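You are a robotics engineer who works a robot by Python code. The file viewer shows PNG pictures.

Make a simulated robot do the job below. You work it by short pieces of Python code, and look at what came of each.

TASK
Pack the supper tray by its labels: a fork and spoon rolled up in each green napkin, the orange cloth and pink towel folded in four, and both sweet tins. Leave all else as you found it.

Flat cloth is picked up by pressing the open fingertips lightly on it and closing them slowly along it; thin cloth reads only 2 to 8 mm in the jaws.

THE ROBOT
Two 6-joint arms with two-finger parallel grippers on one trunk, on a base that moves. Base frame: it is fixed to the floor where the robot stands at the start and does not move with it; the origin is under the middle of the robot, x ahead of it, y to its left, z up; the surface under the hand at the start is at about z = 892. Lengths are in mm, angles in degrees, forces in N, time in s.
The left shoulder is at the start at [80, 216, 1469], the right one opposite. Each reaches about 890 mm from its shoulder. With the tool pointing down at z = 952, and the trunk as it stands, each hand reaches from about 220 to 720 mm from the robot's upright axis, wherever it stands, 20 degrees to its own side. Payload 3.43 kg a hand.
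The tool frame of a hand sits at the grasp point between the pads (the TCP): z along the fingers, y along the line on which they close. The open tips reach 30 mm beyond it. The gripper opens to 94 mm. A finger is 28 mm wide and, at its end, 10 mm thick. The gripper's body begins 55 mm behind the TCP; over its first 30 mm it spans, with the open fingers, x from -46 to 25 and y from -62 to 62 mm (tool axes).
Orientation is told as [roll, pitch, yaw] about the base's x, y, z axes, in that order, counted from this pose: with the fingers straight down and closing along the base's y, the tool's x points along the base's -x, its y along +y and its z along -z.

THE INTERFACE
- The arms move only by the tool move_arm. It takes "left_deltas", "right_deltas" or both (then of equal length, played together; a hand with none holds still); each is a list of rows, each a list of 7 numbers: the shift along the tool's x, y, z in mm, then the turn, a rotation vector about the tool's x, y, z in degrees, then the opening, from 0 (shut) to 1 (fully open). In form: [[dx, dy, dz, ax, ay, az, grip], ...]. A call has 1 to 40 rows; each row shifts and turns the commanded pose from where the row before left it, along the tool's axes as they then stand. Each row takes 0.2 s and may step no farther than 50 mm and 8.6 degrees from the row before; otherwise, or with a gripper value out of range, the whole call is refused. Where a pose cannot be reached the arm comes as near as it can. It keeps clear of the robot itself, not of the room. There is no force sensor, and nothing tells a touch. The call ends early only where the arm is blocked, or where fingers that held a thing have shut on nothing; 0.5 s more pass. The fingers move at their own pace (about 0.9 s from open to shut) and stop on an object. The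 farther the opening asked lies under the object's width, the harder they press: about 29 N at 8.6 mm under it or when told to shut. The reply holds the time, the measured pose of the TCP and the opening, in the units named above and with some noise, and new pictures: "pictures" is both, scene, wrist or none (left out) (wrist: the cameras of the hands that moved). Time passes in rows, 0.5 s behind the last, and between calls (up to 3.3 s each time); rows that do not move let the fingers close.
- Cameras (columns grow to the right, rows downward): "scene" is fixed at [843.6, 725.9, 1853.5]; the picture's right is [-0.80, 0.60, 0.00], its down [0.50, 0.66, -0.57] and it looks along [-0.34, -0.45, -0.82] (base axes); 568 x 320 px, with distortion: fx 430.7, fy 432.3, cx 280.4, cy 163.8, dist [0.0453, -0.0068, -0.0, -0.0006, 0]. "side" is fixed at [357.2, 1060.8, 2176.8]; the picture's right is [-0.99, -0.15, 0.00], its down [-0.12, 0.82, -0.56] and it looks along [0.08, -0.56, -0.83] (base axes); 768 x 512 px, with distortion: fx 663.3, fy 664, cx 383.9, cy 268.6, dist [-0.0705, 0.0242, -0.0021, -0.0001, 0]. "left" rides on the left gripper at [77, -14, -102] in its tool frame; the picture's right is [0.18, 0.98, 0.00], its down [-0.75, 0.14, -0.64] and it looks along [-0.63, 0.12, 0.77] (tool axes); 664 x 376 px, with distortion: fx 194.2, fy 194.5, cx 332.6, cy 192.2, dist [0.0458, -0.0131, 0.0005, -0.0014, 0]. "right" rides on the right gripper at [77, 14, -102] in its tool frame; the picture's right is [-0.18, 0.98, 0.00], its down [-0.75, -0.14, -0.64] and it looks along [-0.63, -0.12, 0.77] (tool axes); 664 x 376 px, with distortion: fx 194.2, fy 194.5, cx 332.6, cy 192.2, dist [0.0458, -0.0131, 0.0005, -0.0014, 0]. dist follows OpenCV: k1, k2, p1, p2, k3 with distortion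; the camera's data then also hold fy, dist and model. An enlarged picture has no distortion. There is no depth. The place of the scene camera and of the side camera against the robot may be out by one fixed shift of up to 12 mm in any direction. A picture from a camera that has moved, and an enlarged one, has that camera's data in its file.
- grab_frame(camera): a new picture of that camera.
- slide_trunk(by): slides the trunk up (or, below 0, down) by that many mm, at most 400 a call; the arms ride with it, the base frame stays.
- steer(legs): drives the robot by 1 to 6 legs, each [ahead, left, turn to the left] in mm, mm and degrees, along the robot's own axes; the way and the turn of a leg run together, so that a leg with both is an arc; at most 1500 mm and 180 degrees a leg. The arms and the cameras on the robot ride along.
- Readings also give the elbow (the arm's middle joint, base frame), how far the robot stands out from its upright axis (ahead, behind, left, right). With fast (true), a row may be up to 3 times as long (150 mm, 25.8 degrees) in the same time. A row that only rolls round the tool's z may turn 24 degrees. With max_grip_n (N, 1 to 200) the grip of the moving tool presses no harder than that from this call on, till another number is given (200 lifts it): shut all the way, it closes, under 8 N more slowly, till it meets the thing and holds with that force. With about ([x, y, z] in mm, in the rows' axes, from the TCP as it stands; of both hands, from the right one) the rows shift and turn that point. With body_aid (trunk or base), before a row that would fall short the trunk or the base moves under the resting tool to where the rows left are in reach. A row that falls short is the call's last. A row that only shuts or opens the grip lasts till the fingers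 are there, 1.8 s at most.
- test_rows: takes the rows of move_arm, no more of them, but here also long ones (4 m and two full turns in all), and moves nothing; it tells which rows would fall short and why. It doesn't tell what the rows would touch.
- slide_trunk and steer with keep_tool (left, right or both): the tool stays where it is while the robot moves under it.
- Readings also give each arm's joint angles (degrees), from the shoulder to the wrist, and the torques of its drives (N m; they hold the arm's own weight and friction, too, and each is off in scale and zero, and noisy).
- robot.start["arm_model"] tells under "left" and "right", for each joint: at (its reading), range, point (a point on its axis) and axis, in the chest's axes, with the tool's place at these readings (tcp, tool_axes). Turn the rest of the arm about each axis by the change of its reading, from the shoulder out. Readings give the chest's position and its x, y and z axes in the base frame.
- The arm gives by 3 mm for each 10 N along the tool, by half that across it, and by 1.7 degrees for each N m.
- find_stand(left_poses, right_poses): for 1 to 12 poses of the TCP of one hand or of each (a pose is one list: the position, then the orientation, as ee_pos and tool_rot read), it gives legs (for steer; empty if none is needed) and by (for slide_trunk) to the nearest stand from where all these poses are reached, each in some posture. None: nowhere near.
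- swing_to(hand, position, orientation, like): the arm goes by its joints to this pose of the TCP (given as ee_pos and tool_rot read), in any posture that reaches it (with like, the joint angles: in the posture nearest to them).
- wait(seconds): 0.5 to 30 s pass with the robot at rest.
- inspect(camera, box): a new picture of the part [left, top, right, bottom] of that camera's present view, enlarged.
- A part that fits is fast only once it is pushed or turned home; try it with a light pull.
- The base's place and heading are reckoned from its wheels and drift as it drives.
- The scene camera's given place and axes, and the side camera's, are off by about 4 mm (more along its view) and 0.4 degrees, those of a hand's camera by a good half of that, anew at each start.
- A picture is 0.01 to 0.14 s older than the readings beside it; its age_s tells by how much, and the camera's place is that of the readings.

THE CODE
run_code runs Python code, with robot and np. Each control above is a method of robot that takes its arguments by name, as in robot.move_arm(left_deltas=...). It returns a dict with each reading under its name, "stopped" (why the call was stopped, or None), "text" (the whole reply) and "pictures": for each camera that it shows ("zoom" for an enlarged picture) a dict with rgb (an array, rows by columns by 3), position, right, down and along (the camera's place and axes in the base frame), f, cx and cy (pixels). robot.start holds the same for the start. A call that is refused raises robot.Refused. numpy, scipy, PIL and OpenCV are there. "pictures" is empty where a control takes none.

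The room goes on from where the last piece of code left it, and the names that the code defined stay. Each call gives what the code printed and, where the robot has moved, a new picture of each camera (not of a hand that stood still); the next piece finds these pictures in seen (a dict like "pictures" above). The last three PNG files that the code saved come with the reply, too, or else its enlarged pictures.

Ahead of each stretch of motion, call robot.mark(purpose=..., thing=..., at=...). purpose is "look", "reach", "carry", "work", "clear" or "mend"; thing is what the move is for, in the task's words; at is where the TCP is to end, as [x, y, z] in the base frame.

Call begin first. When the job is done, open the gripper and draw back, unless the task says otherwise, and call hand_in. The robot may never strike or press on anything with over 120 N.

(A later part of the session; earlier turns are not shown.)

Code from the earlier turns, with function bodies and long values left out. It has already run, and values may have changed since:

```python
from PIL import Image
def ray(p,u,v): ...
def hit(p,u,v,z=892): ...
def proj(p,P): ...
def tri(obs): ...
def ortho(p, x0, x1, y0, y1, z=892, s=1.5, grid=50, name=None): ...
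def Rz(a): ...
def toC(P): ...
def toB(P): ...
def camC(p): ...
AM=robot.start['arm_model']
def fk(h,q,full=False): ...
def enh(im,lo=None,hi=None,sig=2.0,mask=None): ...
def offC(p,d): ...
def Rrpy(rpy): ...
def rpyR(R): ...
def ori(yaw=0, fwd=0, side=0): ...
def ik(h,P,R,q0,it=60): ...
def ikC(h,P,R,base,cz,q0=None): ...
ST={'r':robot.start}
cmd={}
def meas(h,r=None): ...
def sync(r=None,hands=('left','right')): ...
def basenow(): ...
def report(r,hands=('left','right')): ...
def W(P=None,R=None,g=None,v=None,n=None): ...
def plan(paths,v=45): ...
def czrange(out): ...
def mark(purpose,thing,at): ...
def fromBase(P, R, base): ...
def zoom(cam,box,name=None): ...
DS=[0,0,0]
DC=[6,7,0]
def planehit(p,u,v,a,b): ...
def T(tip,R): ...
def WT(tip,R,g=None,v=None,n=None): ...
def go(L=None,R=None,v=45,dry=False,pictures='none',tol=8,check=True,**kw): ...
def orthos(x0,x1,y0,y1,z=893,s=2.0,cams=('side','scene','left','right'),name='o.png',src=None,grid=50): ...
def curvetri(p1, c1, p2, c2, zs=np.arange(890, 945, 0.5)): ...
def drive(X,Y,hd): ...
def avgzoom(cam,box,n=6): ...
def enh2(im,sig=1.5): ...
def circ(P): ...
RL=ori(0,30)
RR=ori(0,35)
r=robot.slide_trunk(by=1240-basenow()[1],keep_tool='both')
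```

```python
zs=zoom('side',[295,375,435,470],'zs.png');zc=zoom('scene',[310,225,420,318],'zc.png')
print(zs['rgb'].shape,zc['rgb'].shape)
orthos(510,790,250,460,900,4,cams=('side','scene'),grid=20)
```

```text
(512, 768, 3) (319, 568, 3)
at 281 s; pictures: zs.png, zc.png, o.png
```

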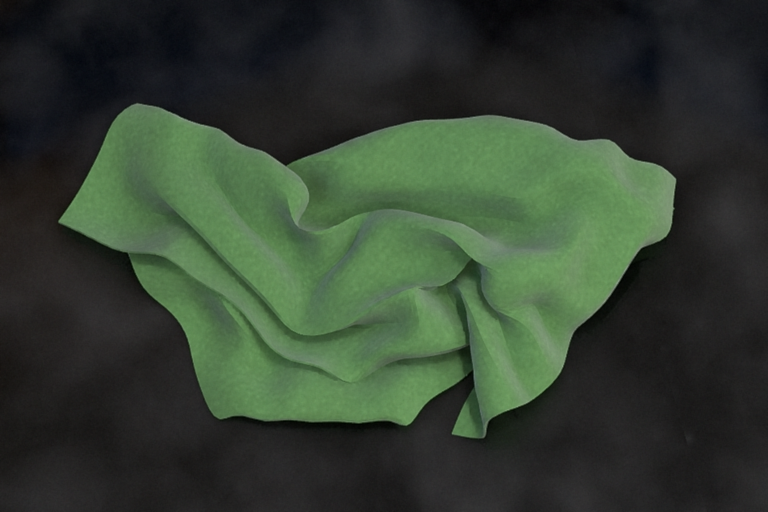

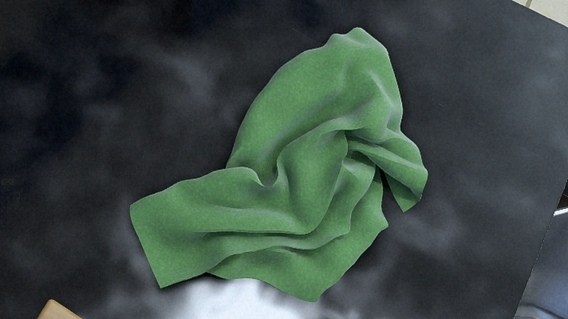

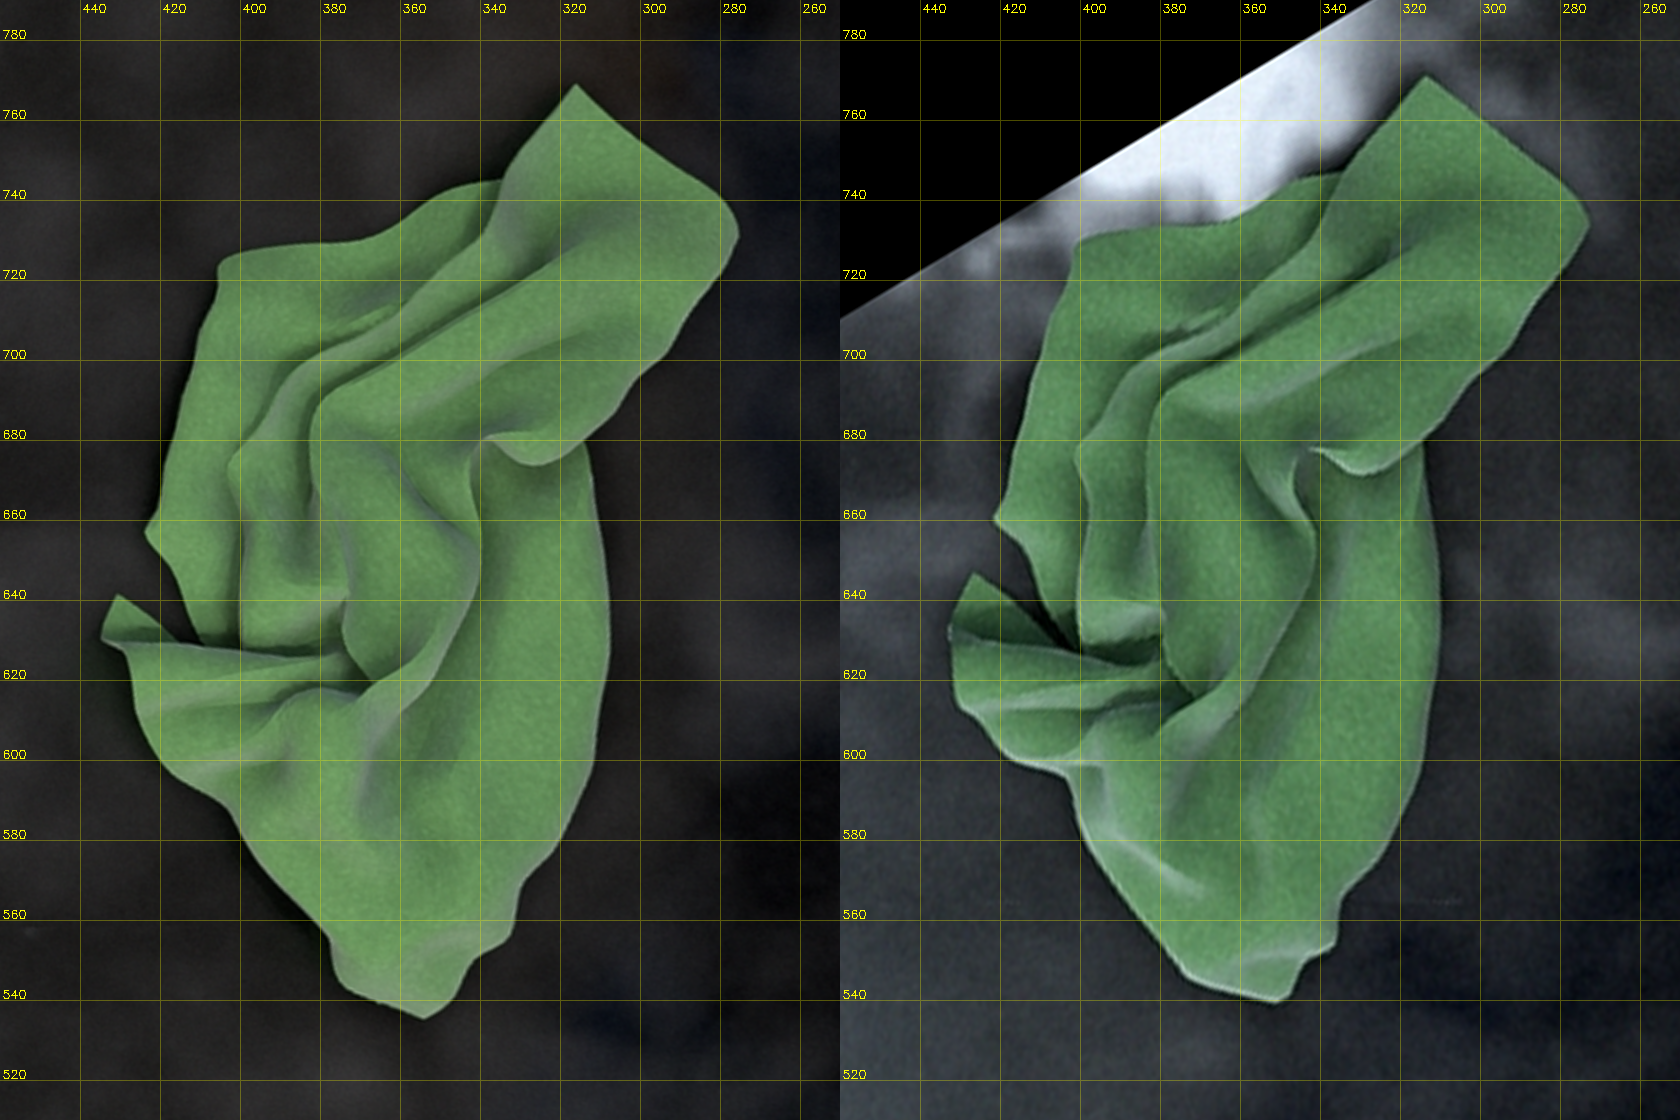

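```python
ps=offC(zs,DS);pc=offC(zc,DC)
for n,a,c in (('A',(59,221),(161,288)),('A2',(137,103),(131,207)),('B',(453,434),(405,212)),('B2',(485,437),(421,199)),('pl',(457,283),(350,150)),('e1',(128,252),(208,271)),('near',(675,179),(358,28))):
    print(n,tri([(ps,*a),(pc,*c)]))
b,cz=basenow()
print(AM['left']['range'])
def feas(h,tip,R,c,b=b):
    q,e,pts=ikC(h,T(tip,R),R,b,c);return e<1.0
for X,z in ((480,1100),(500,1130),(520,1150),(560,1160),(600,1170),(660,1180)):
    for h,Y,s in (('left',175,-1),('right',-55,1)):
        ok=[]
        for f in (-20,0,20,40,60,80):
            for sd in (0,25,50):
                if feas(h,(X,Y,z),ori(90*s,f,s*sd),1500): ok.append((f,sd))
        print(X,z,h,ok)
```

```text
A (array([769., 314., 894.]), [0.6, 0.6])
A2 (array([731.6, 272.7, 892.1]), [0.9, 0.9])
B (array([640.9, 428.2, 889.1]), [0.9, 0.9])
B2 (array([629.9, 433.7, 894.5]), [0.7, 0.7])
pl (array([628.3, 379.5, 908.1]), [1.7, 1.7])
e1 (array([745.6, 334.8, 899.5]), [0.8, 0.8])
near (array([534. , 349.8, 887.9]), [0.4, 0.4])
[[-107.0, 107.0], [-66.0, 124.0], [0.0, 0.0], [2.0, 147.0], [-164.0, 164.0], [-115.0, 115.0], [-172.0, 172.0]]
480 1100 left [(20, 50), (40, 50), (60, 0), (60, 25), (60, 50), (80, 0), (80, 25)]
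480 1100 right [(20, 0), (20, 25), (20, 50), (40, 50), (60, 0), (60, 25), (60, 50), (80, 0), (80, 25)]
500 1130 left [(40, 50), (60, 0), (60, 25), (60, 50), (80, 0), (80, 25)]
500 1130 right [(20, 50), (40, 50), (60, 0), (60, 25), (60, 50), (80, 0), (80, 25), (80, 50)]
520 1150 left [(40, 50), (60, 50), (80, 0), (80, 50)]
520 1150 right [(20, 25), (20, 50), (40, 50), (60, 0), (60, 25), (60, 50), (80, 0), (80, 25), (80, 50)]
560 1160 left [(20, 50), (40, 50), (60, 50), (80, 0), (80, 25), (80, 50)]
560 1160 right [(20, 50), (40, 50), (60, 0), (60, 25), (60, 50), (80, 0), (80, 25), (80, 50)]
600 1170 left [(20, 50), (40, 50), (60, 50), (80, 0), (80, 25), (80, 50)]
600 1170 right [(20, 50), (40, 0), (40, 25), (40, 50), (60, 0), (60, 25), (60, 50), (80, 0), (80, 25), (80, 50)]
660 1180 left [(20, 50), (40, 0), (40, 25), (40, 50), (60, 0), (60, 25), (60, 50), (80, 0), (80, 25), (80, 50)]
660 1180 right [(20, 50), (40, 0), (40, 25), (40, 50), (60, 0), (60, 25), (60, 50), (80, 0), (80, 25), (80, 50)]
at 281 s; pictures: none, as the robot has not moved
```

```python
print(ST['r']['text'][:2500])
def rng(h,tip,R,b):
    ok=[c for c in range(1160,1511,10) if feas(h,tip,R,c,b)]
    return (min(ok),max(ok)) if ok else None
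for b in ((169.5,230,-5.9),(169.5,260,0),(169.5,300,0)):
    print(b)
    Yc=b[1]
    for n,h,tip,R in (('A','right',(745,310,892),ori(138)),('Ah','right',(745,310,930),ori(138)),('B','left',(630,418,892),ori(-90)),('Bh','left',(630,418,935),ori(-90)),
        ('hangL','left',(520,Yc+115,1140),ori(-90,60,-20)),('hangR','right',(520,Yc-115,1140),ori(90,60,20)),
        ('layL','left',(765,Yc+115,905),ori(-90,30)),('layR','right',(765,Yc-115,905),ori(90,30)),
        ('forkR','right',(953,354,905),ori(90,35)),('forkL','left',(953,354,905),ori(-90,15)),('spoonL','left',(1007,338,907),ori(-90,20)),('spoonL','left',(1007,338,907),ori(-90,25))):
        print('  ',n,rng(h,tip,R,b))
```

```text
time_s: 281.4
left_ee_pos: [791.3, 438.9, 1016.8]
left_tool_rot: [-0.1, -30.1, 22.0]
left_finger_gap: 72.2
left_joint angles: [-10.4, 45.6, 0.0, 86.0, -8.2, -102.3, 12.5]
left_joint torques: [0.28, 18.92, -1.11, 5.71, 0.02, 0.49, -0.11]
left_elbow: [435.0, 375.0, 1011.0]
right_ee_pos: [857.4, 270.7, 1015.3]
right_tool_rot: [0.0, -35.1, 22.3]
right_finger_gap: 72.3
right_joint angles: [-15.5, 46.5, 0.0, 81.7, -5.2, -93.4, 7.2]
right_joint torques: [0.22, 21.87, -0.16, 6.78, -0.14, 0.59, 0.01]
right_elbow: [516.0, 84.0, 1016.0]
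left joints allow a turn about the tool's z of: [180.0, -160.0]
right joints allow a turn about the tool's z of: [160.0, -180.0]
trunk travel left (down, up): [-570.0, 270.0]
robot x, y, heading: [135.4, 117.0, 16.1]
stands out: [770.0, 410.0, 340.0, 310.0]
chest position: [133.9, 118.4, 1238.5]
chest axes: [[0.9616, 0.2746, 0.0001], [-0.2746, 0.9616, -0.0001], [-0.0001, 0.0001, 1.0]]
(169.5, 230, -5.9)
   A (1240, 1450)
   Ah (1280, 1490)
   B (1390, 1510)
   Bh (1430, 1510)
   hangL None
   hangR (1500, 1510)
   layL (1200, 1510)
   layR (1170, 1510)
   forkR None
   forkL (1160, 1400)
   spoonL (1160, 1290)
   spoonL (1160, 1340)
(169.5, 260, 0)
   A (1290, 1510)
   Ah (1320, 1510)
   B (1390, 1510)
   Bh (1430, 1510)
   hangL (1510, 1510)
   hangR (1510, 1510)
   layL (1180, 1510)
   layR (1180, 1510)
   forkR (1160, 1310)
   forkL (1160, 1330)
   spoonL None
   spoonL (1160, 1240)
(169.5, 300, 0)
   A (1300, 1510)
   Ah (1340, 1510)
   B (1380, 1510)
   Bh (1430, 1510)
   hangL (1510, 1510)
   hangR (1510, 1510)
   layL (1180, 1510)
   layR (1180, 1510)
   forkR (1160, 1360)
   forkL (1160, 1300)
   spoonL None
   spoonL (1160, 1170)
at 281 s; pictures: none, as the robot has not moved
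```

```python
mark('reach','second green napkin',(745,310,922))
r=drive(169.5,232,-5.9)
r=robot.slide_trunk(by=1440-basenow()[1]);sync(r);report(r)
```

```text
t 283.6 stopped: None | base [169.4 229.5  -6. ] cz 1238.5
  left [ 899.6  285.3 1016.8] err [0. 0. 0.] rot err [0. 0. 0.] gap 72.2 q [-10.3, 45.7, 0.0, 85.8, -8.2, -102.3, 12.5] tq [-0.17, 19.02, -1.05, 5.61, 0.05, 0.52, -0.07]
  right [ 897.3  105.  1015.1] err [0. 0. 0.] rot err [0. 0. 0.] gap 72.3 q [-15.6, 46.5, 0.0, 81.7, -5.3, -93.4, 7.2] tq [0.5, 21.53, -0.28, 6.77, -0.12, 0.62, 0.02]
t 286.6 stopped: None | base [169.4 229.2  -6. ] cz 1439.9
  left [ 900.4  285.  1217.2] err [0. 0. 0.] rot err [0. 0. 0.] gap 72.2 q [-10.3, 45.6, 0.0, 85.7, -8.2, -102.1, 12.5] tq [0.13, 19.47, -1.16, 5.95, 0.01, 0.39, -0.11]
  right [ 897.9  104.4 1215.8] err [0. 0. 0.] rot err [0. 0. 0.] gap 72.3 q [-15.5, 46.5, 0.0, 81.6, -5.2, -93.3, 7.2] tq [0.07, 21.98, -0.16, 6.62, -0.1, 0.54, 0.04]
at 287 s; pictures: scene, right, left, side
```

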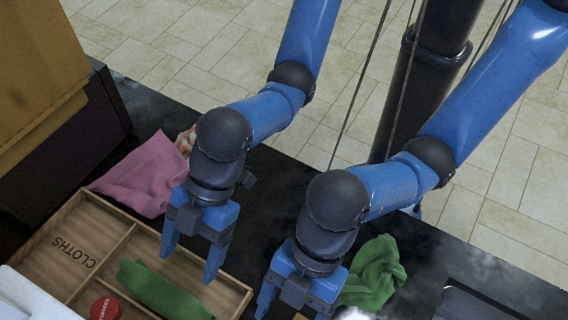

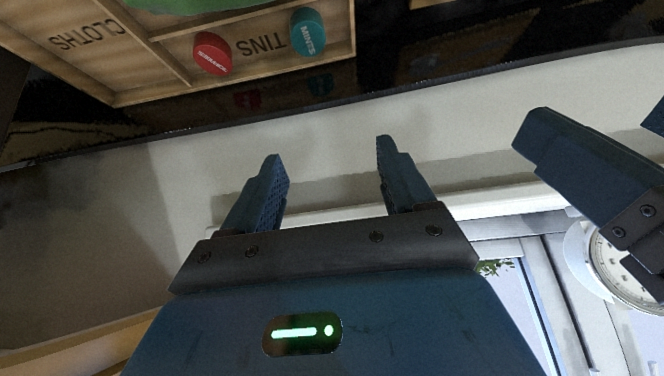

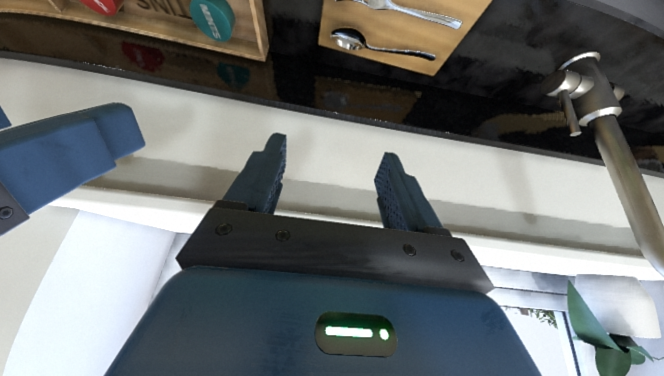

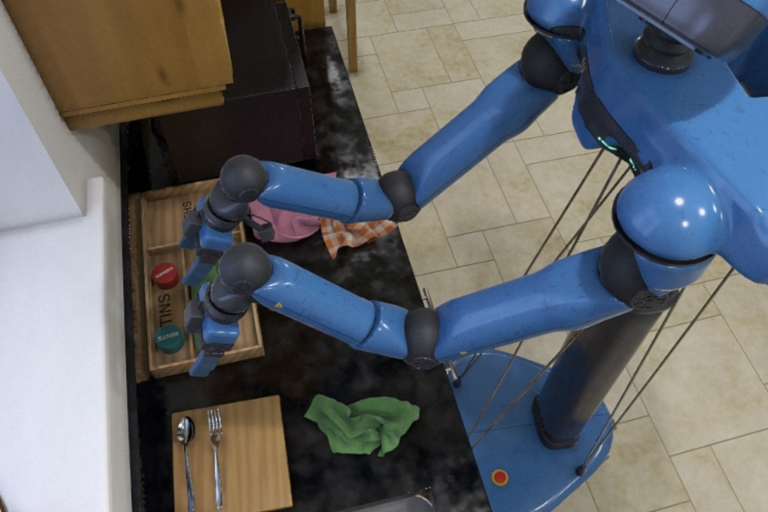

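```python
RA=ori(138);RB=ori(-92)
L=[WT((760,380,1060),ori(-45,18),50),WT((628,428,935),RB,34)]
R=[WT((810,200,1060),ori(70,18),50),WT((745,310,932),RA,34)]
go(L,R,dry=True)
go(L,R,tol=10);sync(ST['r']);cmd['left'][2]=cmd['right'][2]=34/94
orthos(570,690,370,470,896,7,cams=('side','scene','left','right'),grid=10,name='ob.png')
orthos(690,800,255,365,896,7,cams=('side','scene','left','right'),grid=10,name='oa.png')
```

```text
rows 18 cz now 1439.9 {'left': [(0, 1309, 1509), (3, 1389, 1509), (6, 1429, 1509), (9, 1429, 1509), (12, 1429, 1509), (15, 1449, 1509), (18, 1429, 1509)], 'right': [(0, 1109, 1509), (3, 1269, 1509), (6, 1309, 1509), (9, 1329, 1509), (12, 1329, 1509), (15, 1309, 1509), (18, 1289, 1489)]}
every row is in reach
t 291.2 stopped: None | base [169.4 229.2  -6. ] cz 1439.9
  left [627.8 428.  964.8] err [-0.2 -0.  -0.2] rot err [-0.2  0.1  0.2] gap 34.1 q [4.2, 2.1, 0.0, 111.0, 0.2, -113.2, -89.9] tq [-0.13, 7.86, -1.18, 5.84, 0.1, -0.02, -0.08]
  right [744.2 310.4 963. ] err [-0.8  0.4  1. ] rot err [-0.1  0.1  0.2] gap 34.1 q [-36.1, 44.8, 0.0, 44.5, 0.0, -89.5, -108.1] tq [0.32, 21.41, -0.06, 7.08, -0.05, -0.09, 0.05]
at 291 s; pictures: scene, right, left, side, ob.png, oa.png
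```

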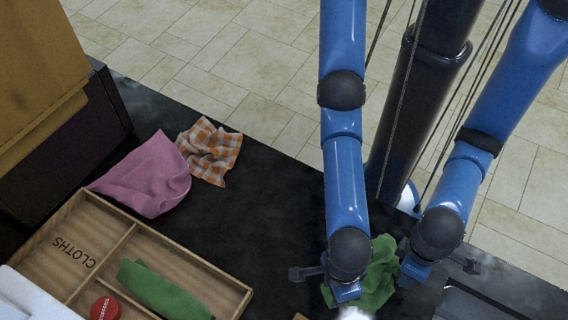

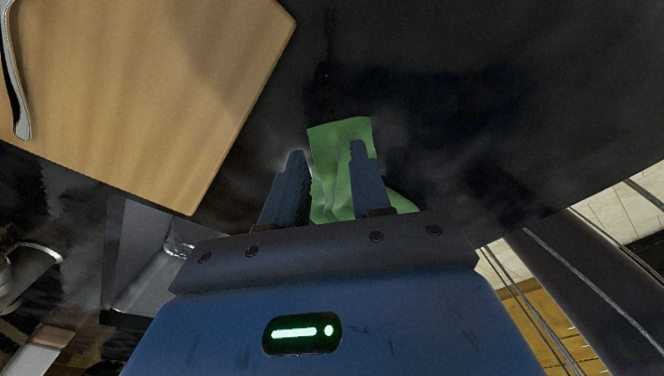

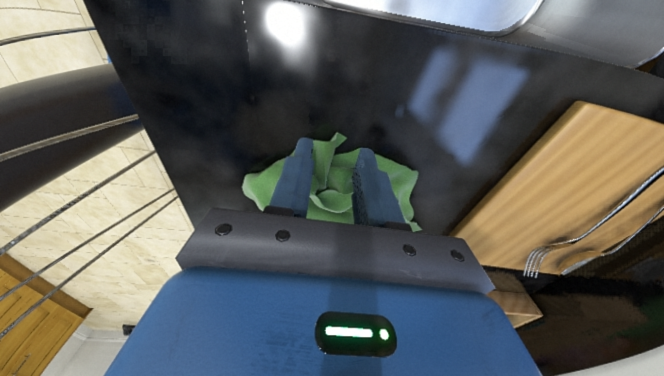

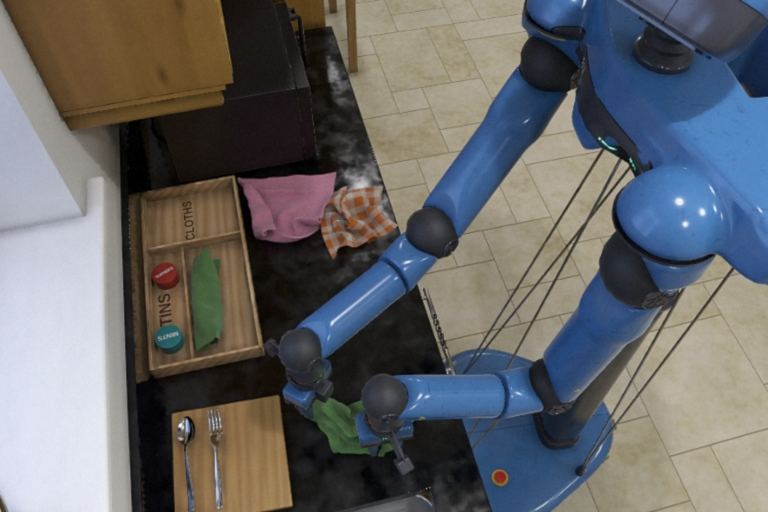

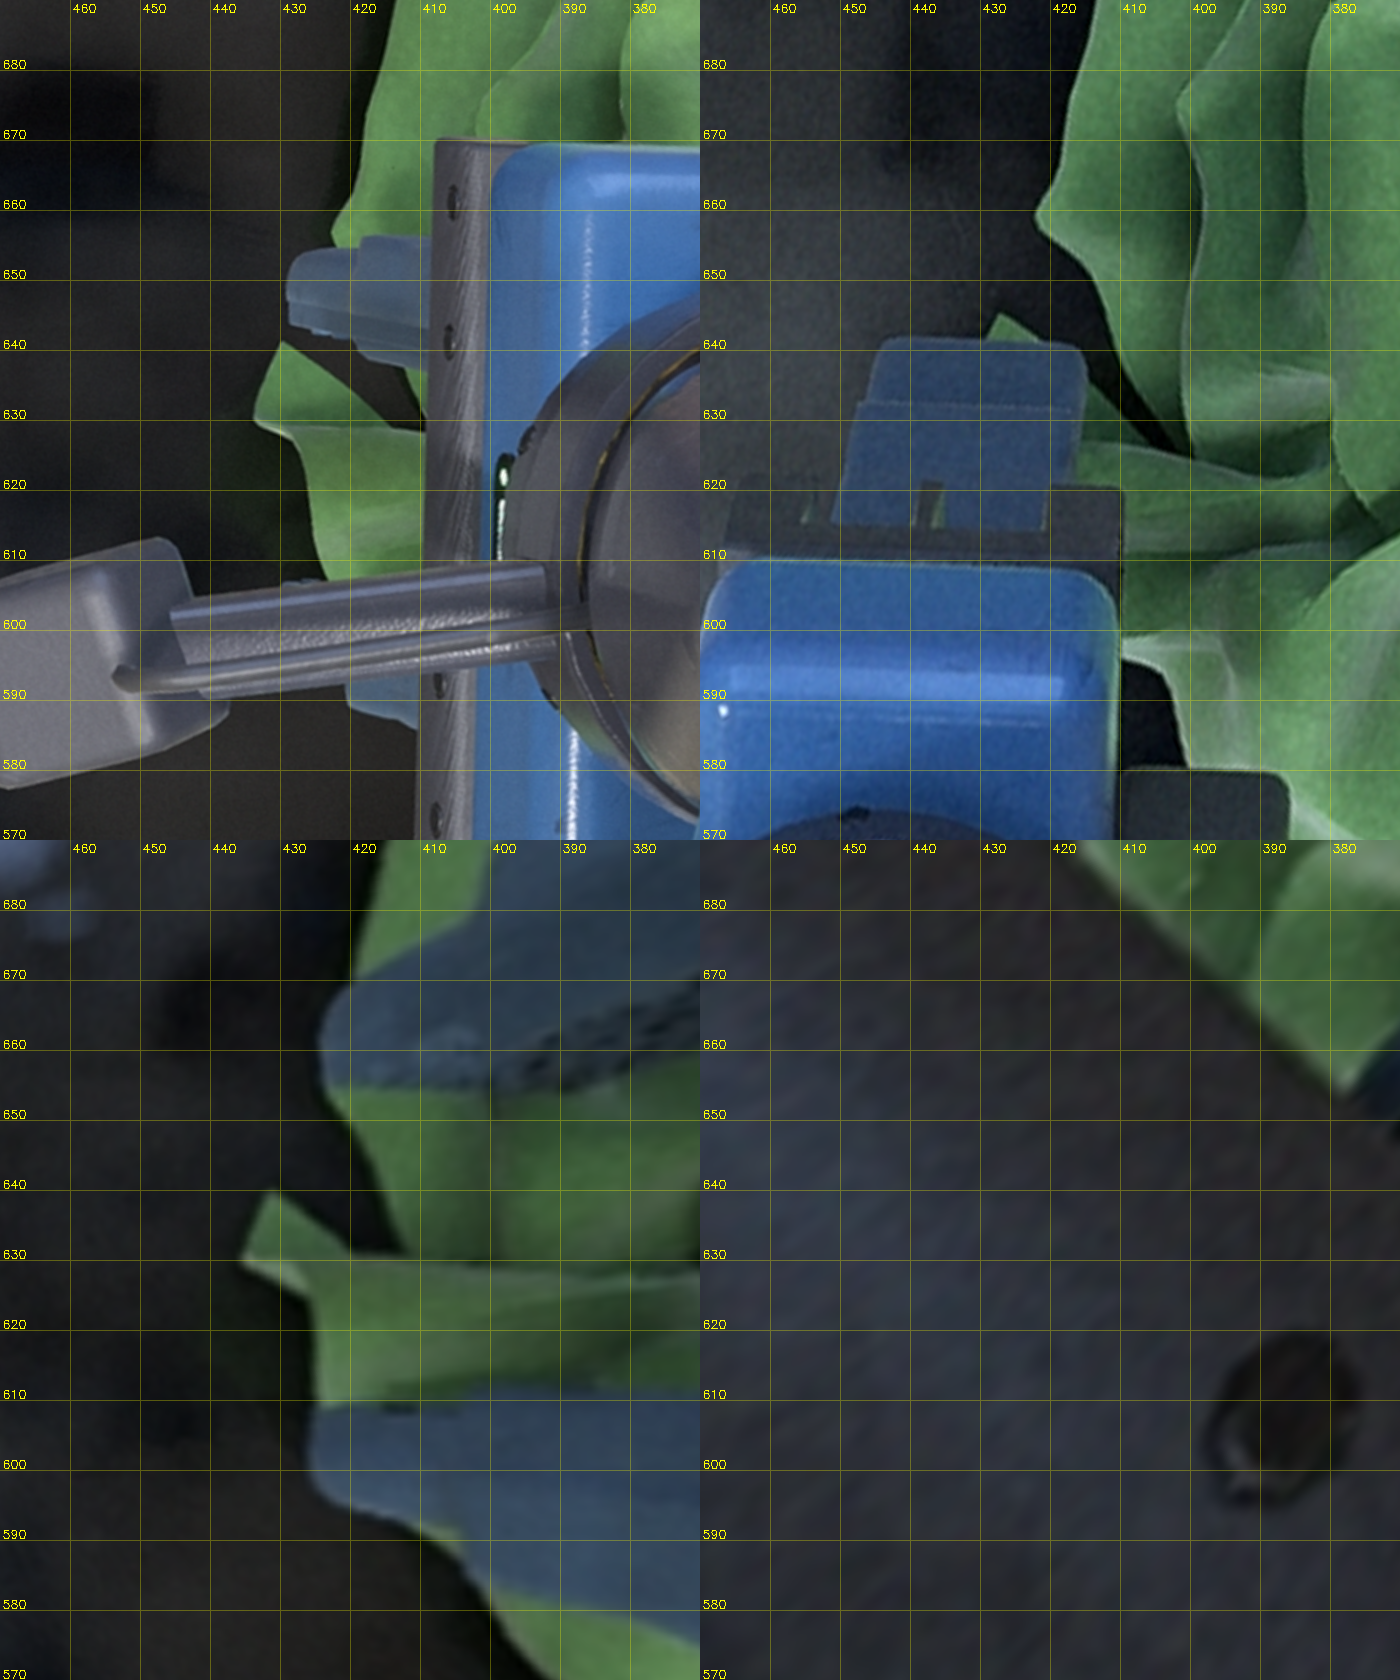

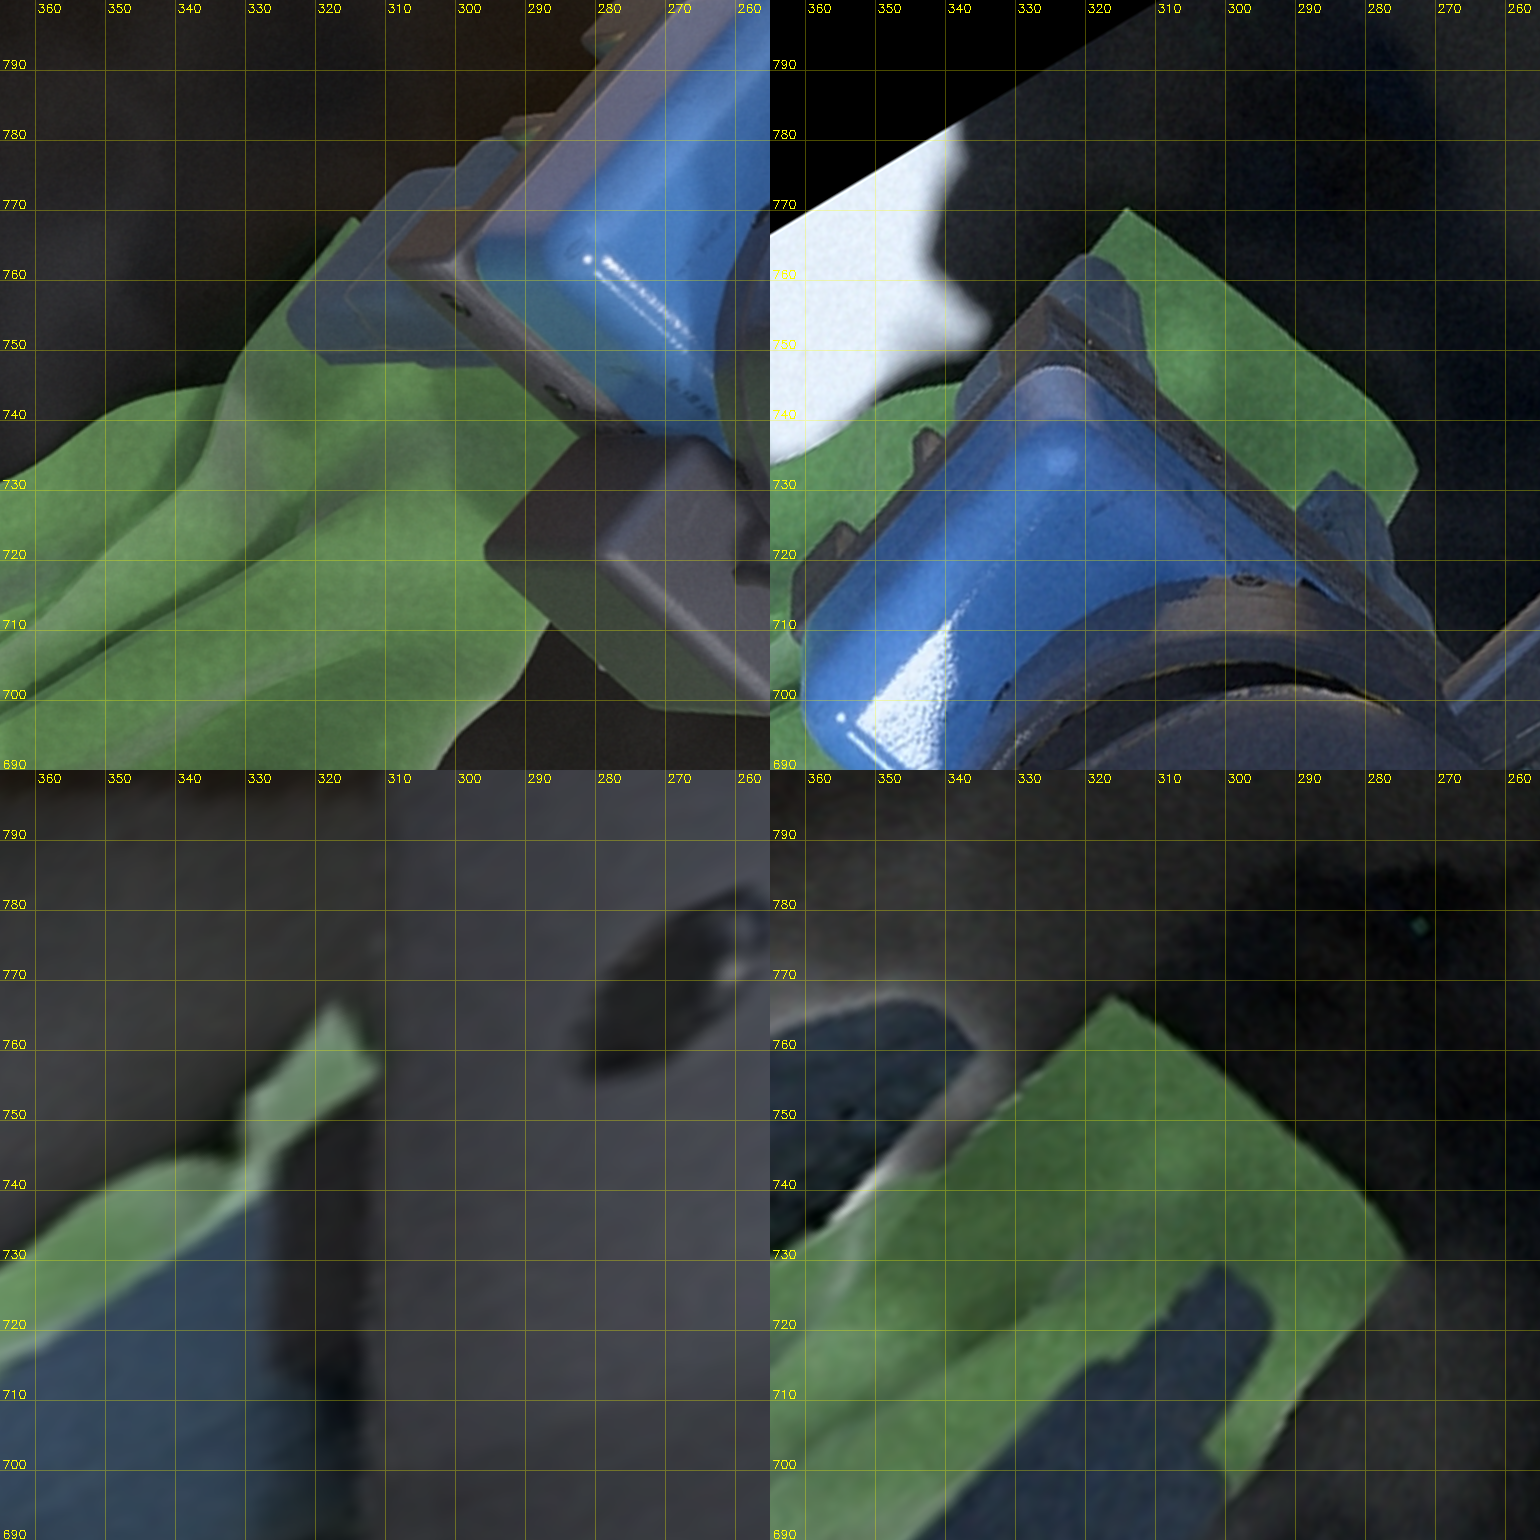

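```python
L=[WT((626,429,905),RB,28,v=25),WT((626,429,891.8),RB,28,v=9)]
R=[WT((749,306,905),RA,36,v=25),WT((749,306,891.5),RA,36,v=9)]
go(L,R)
go([W(g=0,n=1)],[W(g=0,n=1)],max_grip_n=6)
go([W(g=0,n=1)],[W(g=0,n=1)],max_grip_n=25)
zoom('left',[250,90,420,230],'zl.png');zoom('right',[250,90,420,230],'zr.png')
```

```text
t 292.9 stopped: None | base [169.4 229.3  -6. ] cz 1440.0
  left [625.4 428.2 923.5] err [-0.6 -0.8  1.7] rot err [ 0.2 -0.3 -0.4] gap 25.1 q [4.0, 0.2, 0.0, 105.6, -0.2, -105.5, -90.4] tq [-0.08, 6.67, -1.24, 5.17, 0.16, 0.1, -0.14]
  right [748.6 305.9 923.6] err [-0.4 -0.1  2.1] rot err [ 0.   0.  -0.3] gap 36.2 q [-35.5, 48.9, 0.0, 29.3, 0.0, -78.2, -108.2] tq [0.17, 19.14, -0.18, 5.21, 0.03, 0.01, 0.0]
t 296.7 stopped: None | base [169.4 229.3  -6. ] cz 1440.0
  left [625.4 428.  923.4] err [-0.6 -1.   1.6] rot err [ 0.2 -0.3 -0.4] gap 2.6 q [4.1, 0.1, 0.0, 105.6, -0.2, -105.5, -90.4] tq [-0.38, 6.84, -1.31, 4.87, -0.08, -0.08, -0.09]
  right [749.2 305.9 923.7] err [ 0.2 -0.1  2.2] rot err [ 0.2  0.1 -0.2] gap 2.4 q [-35.4, 48.9, 0.0, 29.3, 0.2, -78.2, -108.5] tq [0.19, 18.8, -0.16, 5.23, -0.03, -0.07, 0.02]
t 297.3 stopped: None | base [169.4 229.3  -6. ] cz 1440.0
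  left [625.2 427.9 923.4] err [-0.8 -1.1  1.6] rot err [ 0.1 -0.3 -0.4] gap 2.2 q [4.1, 0.1, 0.0, 105.7, -0.1, -105.4, -90.4] tq [0.17, 6.5, -1.02, 5.12, 0.1, -0.03, -0.15]
  right [749.1 306.  923.8] err [ 0.1 -0.   2.3] rot err [ 0.3 -0.1 -0.2] gap 1.9 q [-35.4, 48.6, 0.0, 29.8, 0.2, -78.3, -108.5] tq [0.11, 19.22, -0.2, 5.42, 0.01, -0.06, 0.03]
at 297 s; pictures: scene, right, left, side, zl.png, zr.png
```

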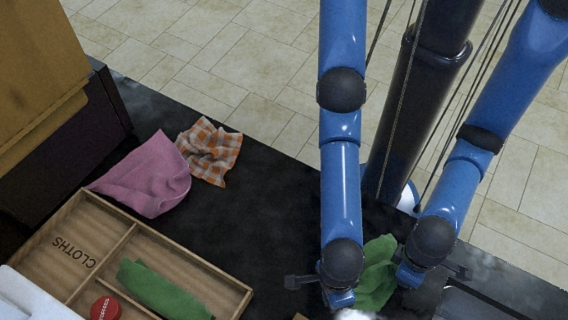

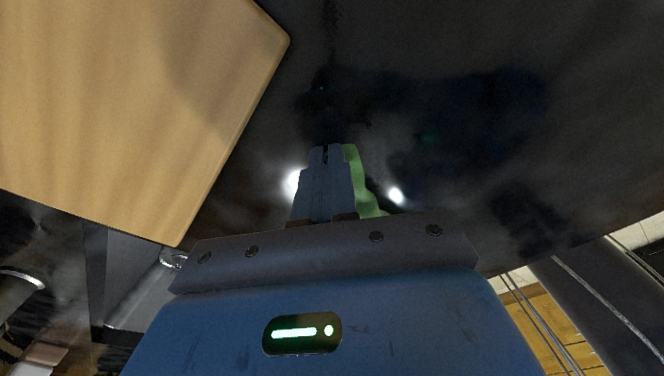

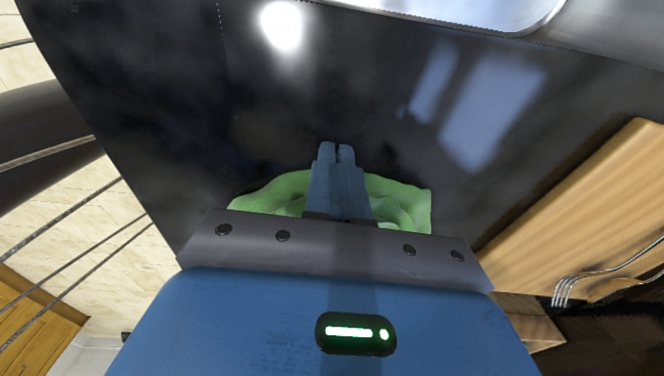

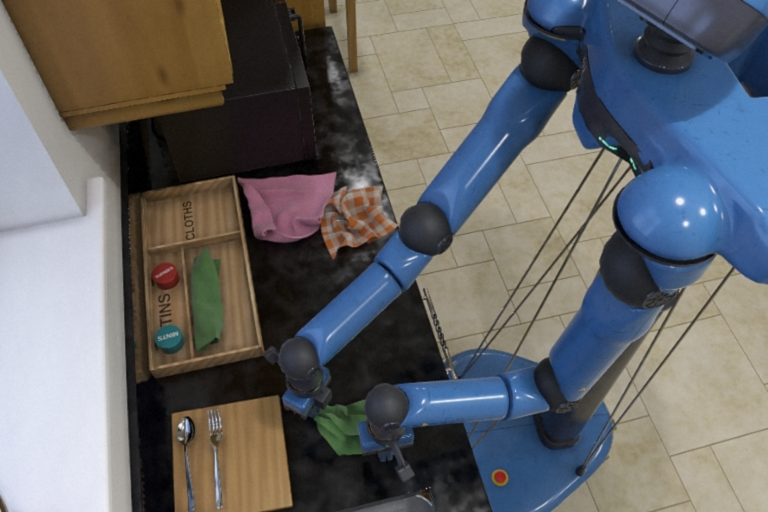

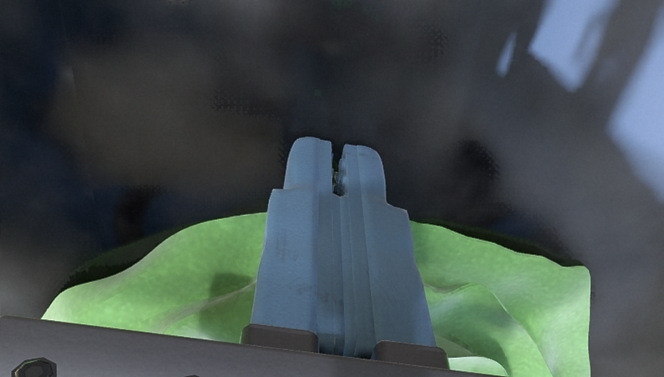

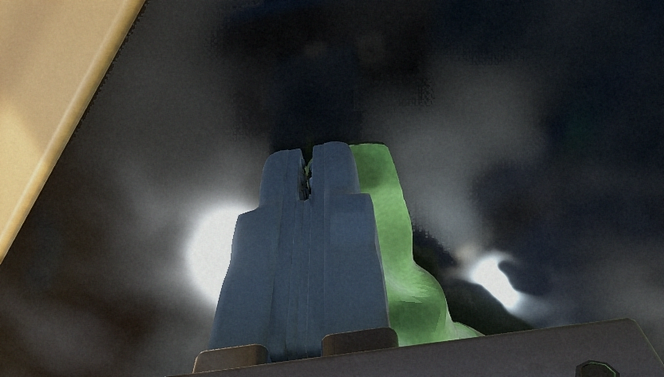

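```python
mark('work','second green napkin',(680,210,1170))
L=[WT((635,410,935),ori(-92,8),v=30),WT((665,360,1010),ori(-90,28,-8),v=40),WT((680,325,1095),ori(-90,48,-15),v=40)]
R=[WT((742,280,935),ori(128,5),v=30),WT((705,175,1010),ori(105,25,8),v=40),WT((680,100,1095),ori(90,48,15),v=40)]
go(L,R,dry=True)
go(L,R)
r=robot.slide_trunk(by=1505-basenow()[1]);sync(r);report(r);cmd['left'][2]=cmd['right'][2]=0
```

```text
rows 10 cz now 1440.0 {'left': [(0, 1389, 1509), (3, 1389, 1509), (6, 1349, 1509), (9, 1329, 1509), (10, 1369, 1509)], 'right': [(0, 1249, 1449), (3, 1309, 1509), (6, 1329, 1509), (9, 1289, 1509), (10, 1289, 1509)]}
every row is in reach
t 300.6 stopped: None | base [169.4 229.2  -6. ] cz 1440.0
  left [ 657.3  330.9 1114. ] err [-1.2 -1.9 -0.4] rot err [ 0.1  0.2 -0.2] gap 2.2 q [-7.0, -9.7, 0.0, 138.6, 5.4, -79.6, -82.4] tq [0.55, 5.19, -1.2, 6.11, -0.18, 0.81, -0.09]
  right [ 657.9   91.3 1112.5] err [-0.6 -0.9 -1.9] rot err [ 0.1  0.2 -0. ] gap 1.9 q [-11.5, -3.4, 0.0, 132.1, 11.2, -80.2, -88.1] tq [0.59, 7.37, -0.11, 6.94, -0.27, 0.88, 0.04]
t 302.0 stopped: None | base [169.4 229.2  -6. ] cz 1505.1
  left [ 656.4  331.2 1178.9] err [0. 0. 0.] rot err [0. 0. 0.] gap 2.2 q [-7.0, -9.9, 0.0, 138.7, 5.4, -79.5, -82.5] tq [0.46, 5.27, -1.24, 6.36, -0.19, 0.76, -0.05]
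  right [ 656.9   91.3 1177.1] err [0. 0. 0.] rot err [0. 0. 0.] gap 1.9 q [-11.5, -3.6, 0.0, 132.1, 11.2, -80.0, -88.1] tq [0.79, 8.11, -0.32, 7.27, -0.21, 0.79, 0.05]
at 302 s; pictures: scene, right, left, side
```

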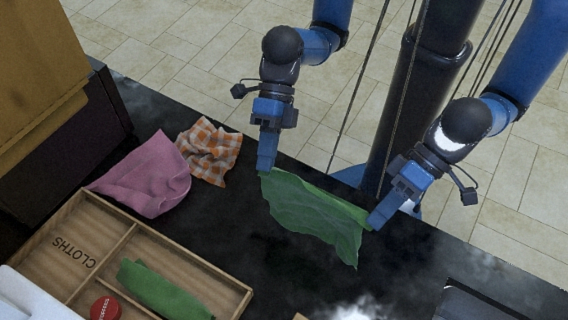

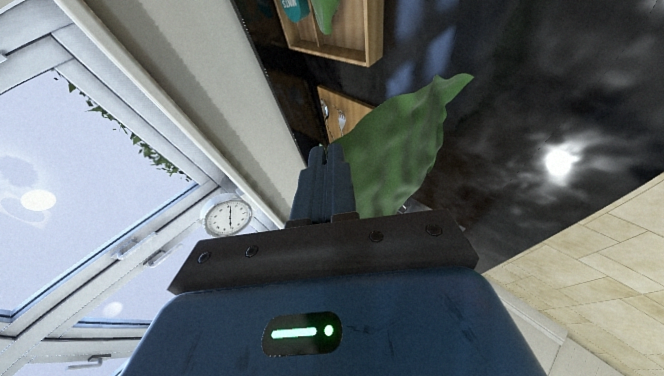

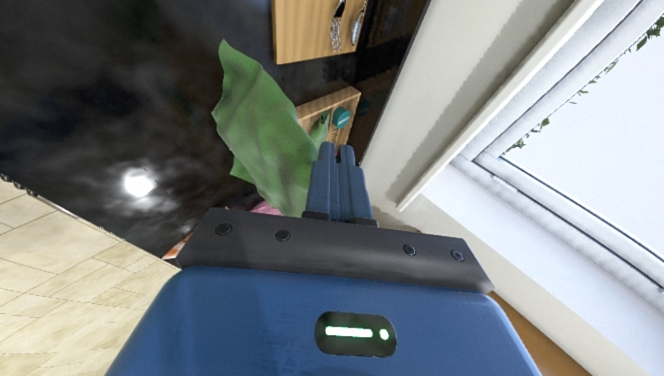

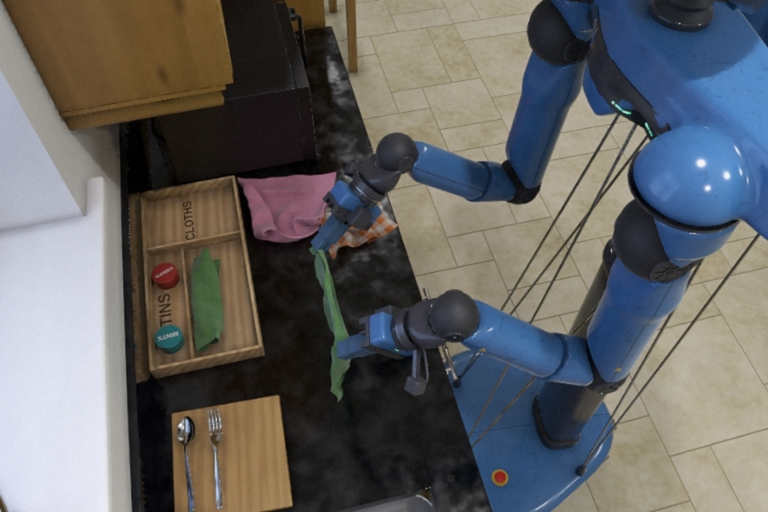

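```python
zc=zoom('scene',[235,150,405,280],'zc.png');zs=zoom('side',[270,235,400,415],'zs.png')
b,cz=basenow()
for X,z in ((600,1155),(560,1150),(530,1140),(515,1125),(520,1100),(560,1040)):
    for h,Y,s in (('left',330,-1),('right',92,1)):
        ok=[(f,sd) for f in (30,40,50,60,70,80) for sd in (0,15,30,45) if feas(h,(X,Y,z),ori(90*s,f,s*sd),cz,b)]
        print(X,z,h,ok)
```

```text
600 1155 left [(30, 0), (30, 15), (30, 30), (30, 45), (40, 0), (40, 30), (40, 45), (50, 0), (50, 30), (50, 45), (60, 0), (60, 15), (60, 30), (60, 45), (70, 0), (70, 15), (70, 30), (70, 45), (80, 0), (80, 15), (80, 30), (80, 45)]
600 1155 right [(30, 0), (30, 15), (30, 30), (30, 45), (40, 0), (40, 15), (40, 30), (40, 45), (50, 0), (50, 15), (50, 30), (50, 45), (60, 0), (60, 15), (60, 30), (60, 45), (70, 0), (70, 15), (70, 30), (70, 45), (80, 0), (80, 15), (80, 30), (80, 45)]
560 1150 left [(30, 45), (40, 45), (50, 45), (60, 0), (60, 30), (60, 45), (70, 0), (70, 15), (70, 30), (70, 45), (80, 0), (80, 15), (80, 30), (80, 45)]
560 1150 right [(30, 0), (30, 15), (30, 30), (30, 45), (40, 0), (40, 30), (40, 45), (50, 0), (50, 30), (50, 45), (60, 0), (60, 15), (60, 30), (60, 45), (70, 0), (70, 15), (70, 30), (70, 45), (80, 0), (80, 15), (80, 30), (80, 45)]
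530 1140 left [(30, 45), (40, 45), (50, 45), (60, 0), (60, 30), (60, 45), (70, 0), (70, 15), (70, 30), (70, 45), (80, 0), (80, 15), (80, 45)]
530 1140 right [(30, 30), (30, 45), (40, 30), (40, 45), (50, 30), (50, 45), (60, 0), (60, 15), (60, 30), (60, 45), (70, 0), (70, 15), (70, 30), (70, 45), (80, 0), (80, 15), (80, 30), (80, 45)]
515 1125 left [(30, 45), (40, 45), (50, 45), (60, 0), (60, 15), (60, 30), (60, 45), (70, 0), (70, 15), (70, 30), (70, 45), (80, 0), (80, 15)]
515 1125 right [(30, 30), (30, 45), (40, 30), (40, 45), (50, 0), (50, 30), (50, 45), (60, 0), (60, 15), (60, 30), (60, 45), (70, 0), (70, 15), (70, 30), (70, 45), (80, 0), (80, 15), (80, 30), (80, 45)]
520 1100 left [(30, 30), (30, 45), (40, 0), (40, 30), (40, 45), (50, 0), (50, 15), (50, 30), (50, 45), (60, 0), (60, 15), (60, 30), (60, 45), (70, 0), (70, 15), (70, 30), (70, 45), (80, 0), (80, 15)]
520 1100 right [(30, 0), (30, 15), (30, 30), (30, 45), (40, 0), (40, 15), (40, 30), (40, 45), (50, 0), (50, 15), (50, 30), (50, 45), (60, 0), (60, 15), (60, 30), (60, 45), (70, 0), (70, 15), (70, 30), (70, 45), (80, 0), (80, 15)]
560 1040 left [(30, 0), (30, 15), (30, 30), (30, 45), (40, 0), (40, 15), (40, 30), (40, 45), (50, 0), (50, 15), (50, 30), (50, 45), (60, 0), (60, 15), (60, 30), (60, 45), (70, 0), (70, 15), (70, 30), (70, 45), (80, 0), (80, 15)]
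560 1040 right [(30, 0), (30, 15), (30, 30), (30, 45), (40, 0), (40, 15), (40, 30), (40, 45), (50, 0), (50, 15), (50, 30), (50, 45), (60, 0), (60, 15), (60, 30), (60, 45), (70, 0), (70, 15), (70, 30), (70, 45), (80, 0), (80, 15)]
at 302 s; pictures: zc.png, zs.png
```

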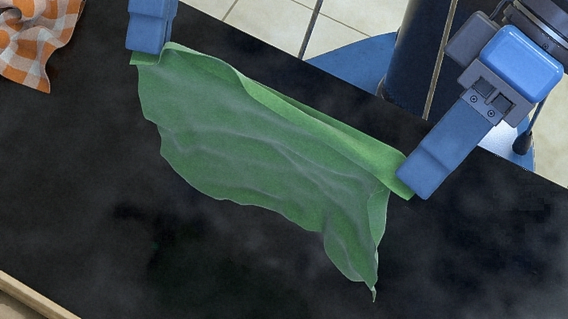

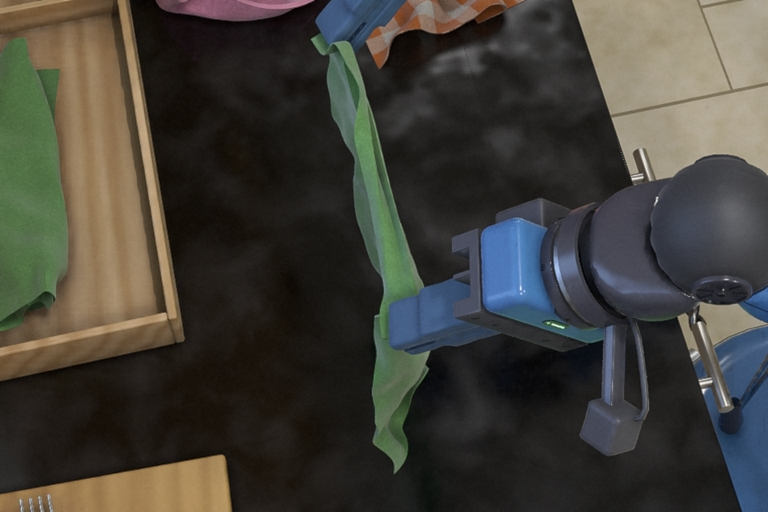

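```python
ps=offC(zs,DS);pc=offC(zc,DC)
print('bottom left corner',tri([(ps,394,473),(pc,374,302)]))
print('top right corner',tri([(ps,311,40),(pc,131,63)]))
for h in('left','right'):
    P,R=meas(h,ST['r']);print(h,P+30*R[:,2])
def pair(X,z,f,sd,half=121,Yc=212,**k):
    return WT((X,Yc+half,z),ori(-90,f,-sd),**k),WT((X,Yc-half,z),ori(90,f,sd),**k)
pts=[pair(600,1160,62,8,v=35),pair(525,1148,66,3,v=30),pair(520,1115,64,0,v=25),pair(560,1045,58,0,v=35),pair(640,965,48,0,v=35),pair(720,920,38,0,v=35),pair(768,908,32,0,v=25)]
L=[p[0] for p in pts];R=[p[1] for p in pts]
go(L,R,dry=True)
```

```text
bottom left corner (array([696.8, 333. , 971.9]), [1.1, 1.1])
top right corner (array([ 695.4,   94.4, 1155.9]), [0.4, 0.4])
left [ 677.8  323.4 1159.4]
right [ 678.4   99.  1157.6]
rows 21 cz now 1505.1 {'left': [(0, 1429, 1509), (3, 1509, 1509), (6, 1509, 1509), (9, 1449, 1509), (12, 1389, 1509), (15, 1289, 1509), (18, 1189, 1509), (21, 1189, 1509)], 'right': [(0, 1349, 1509), (3, 1489, 1509), (6, 1489, 1509), (9, 1449, 1509), (12, 1369, 1509), (15, 1209, 1509), (18, 1169, 1509), (21, 1169, 1509)]}
left hand would fall short: row 7, 8 (row 7: the arm would meet the robot's body; short by 10.0 mm and 1.0 degrees; another posture of the arm reaches the last pose; with body_aid the robot looks for a place from which the rows are in reach)
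at 302 s; pictures: scene, side
```

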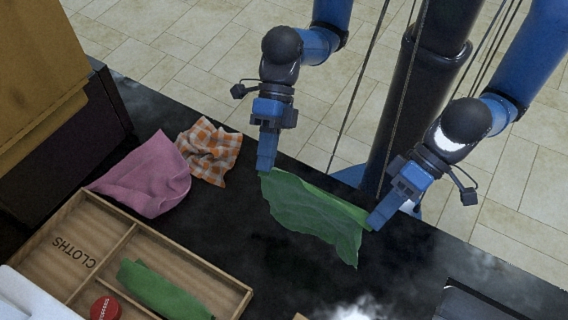

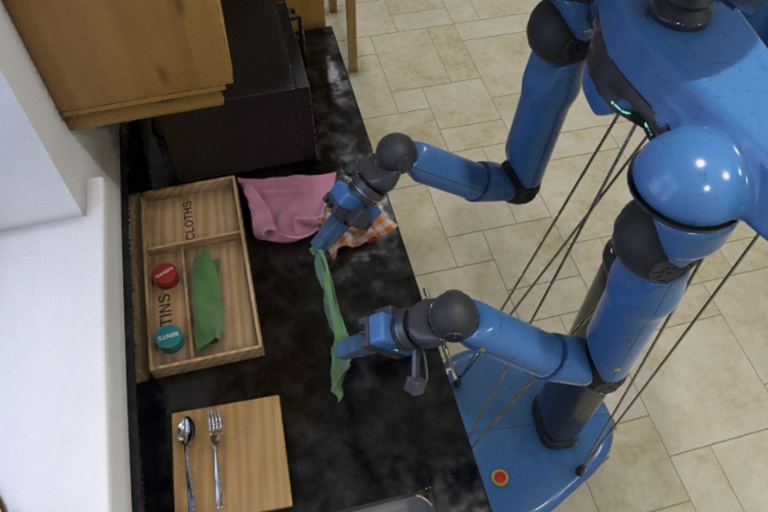

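```python
zl=zoom('left',[150,20,400,230],'zl.png');zr=zoom('right',[280,50,520,230],'zr.png')
```

```text
at 302 s; pictures: zl.png, zr.png
```

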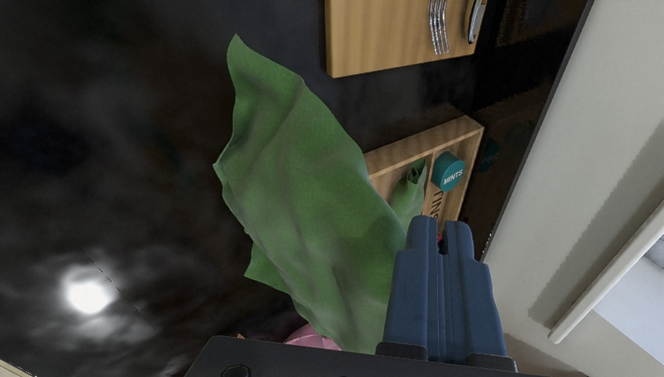

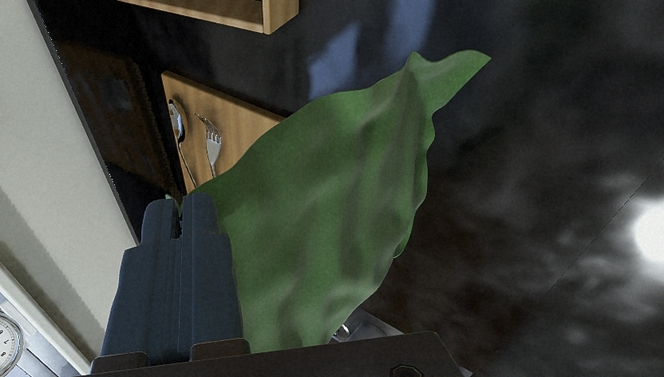

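```python
pl=camC(zl);pr=camC(zr)
print('BL',tri([(ps,394,473),(pc,374,302),(pl,236,34)]))
print('BR',tri([(pl,244,276),(pr,491,57)]))
X=tri([(pl,244,276),(pr,491,57)])[0];print(proj(pc,[X]),proj(ps,[X]))
print('kink',tri([(pl,214,165),(ps,428,366)]))
print('R kink',tri([(pr,414,53),(pc,140,112)]))
```

```text
BL (array([697. , 333. , 972.7]), [1.0, 1.2, 0.4])
BR (array([654.9, 124.9, 959.6]), [0.2, 0.2])
[[190.3 158.8]] [[395.2 215.8]]
kink (array([657.8, 263.5, 981.1]), [0.4, 0.4])
R kink (array([ 668.3,   86.3, 1035. ]), [5.1, 5.1])
at 302 s; pictures: none, as the robot has not moved
```

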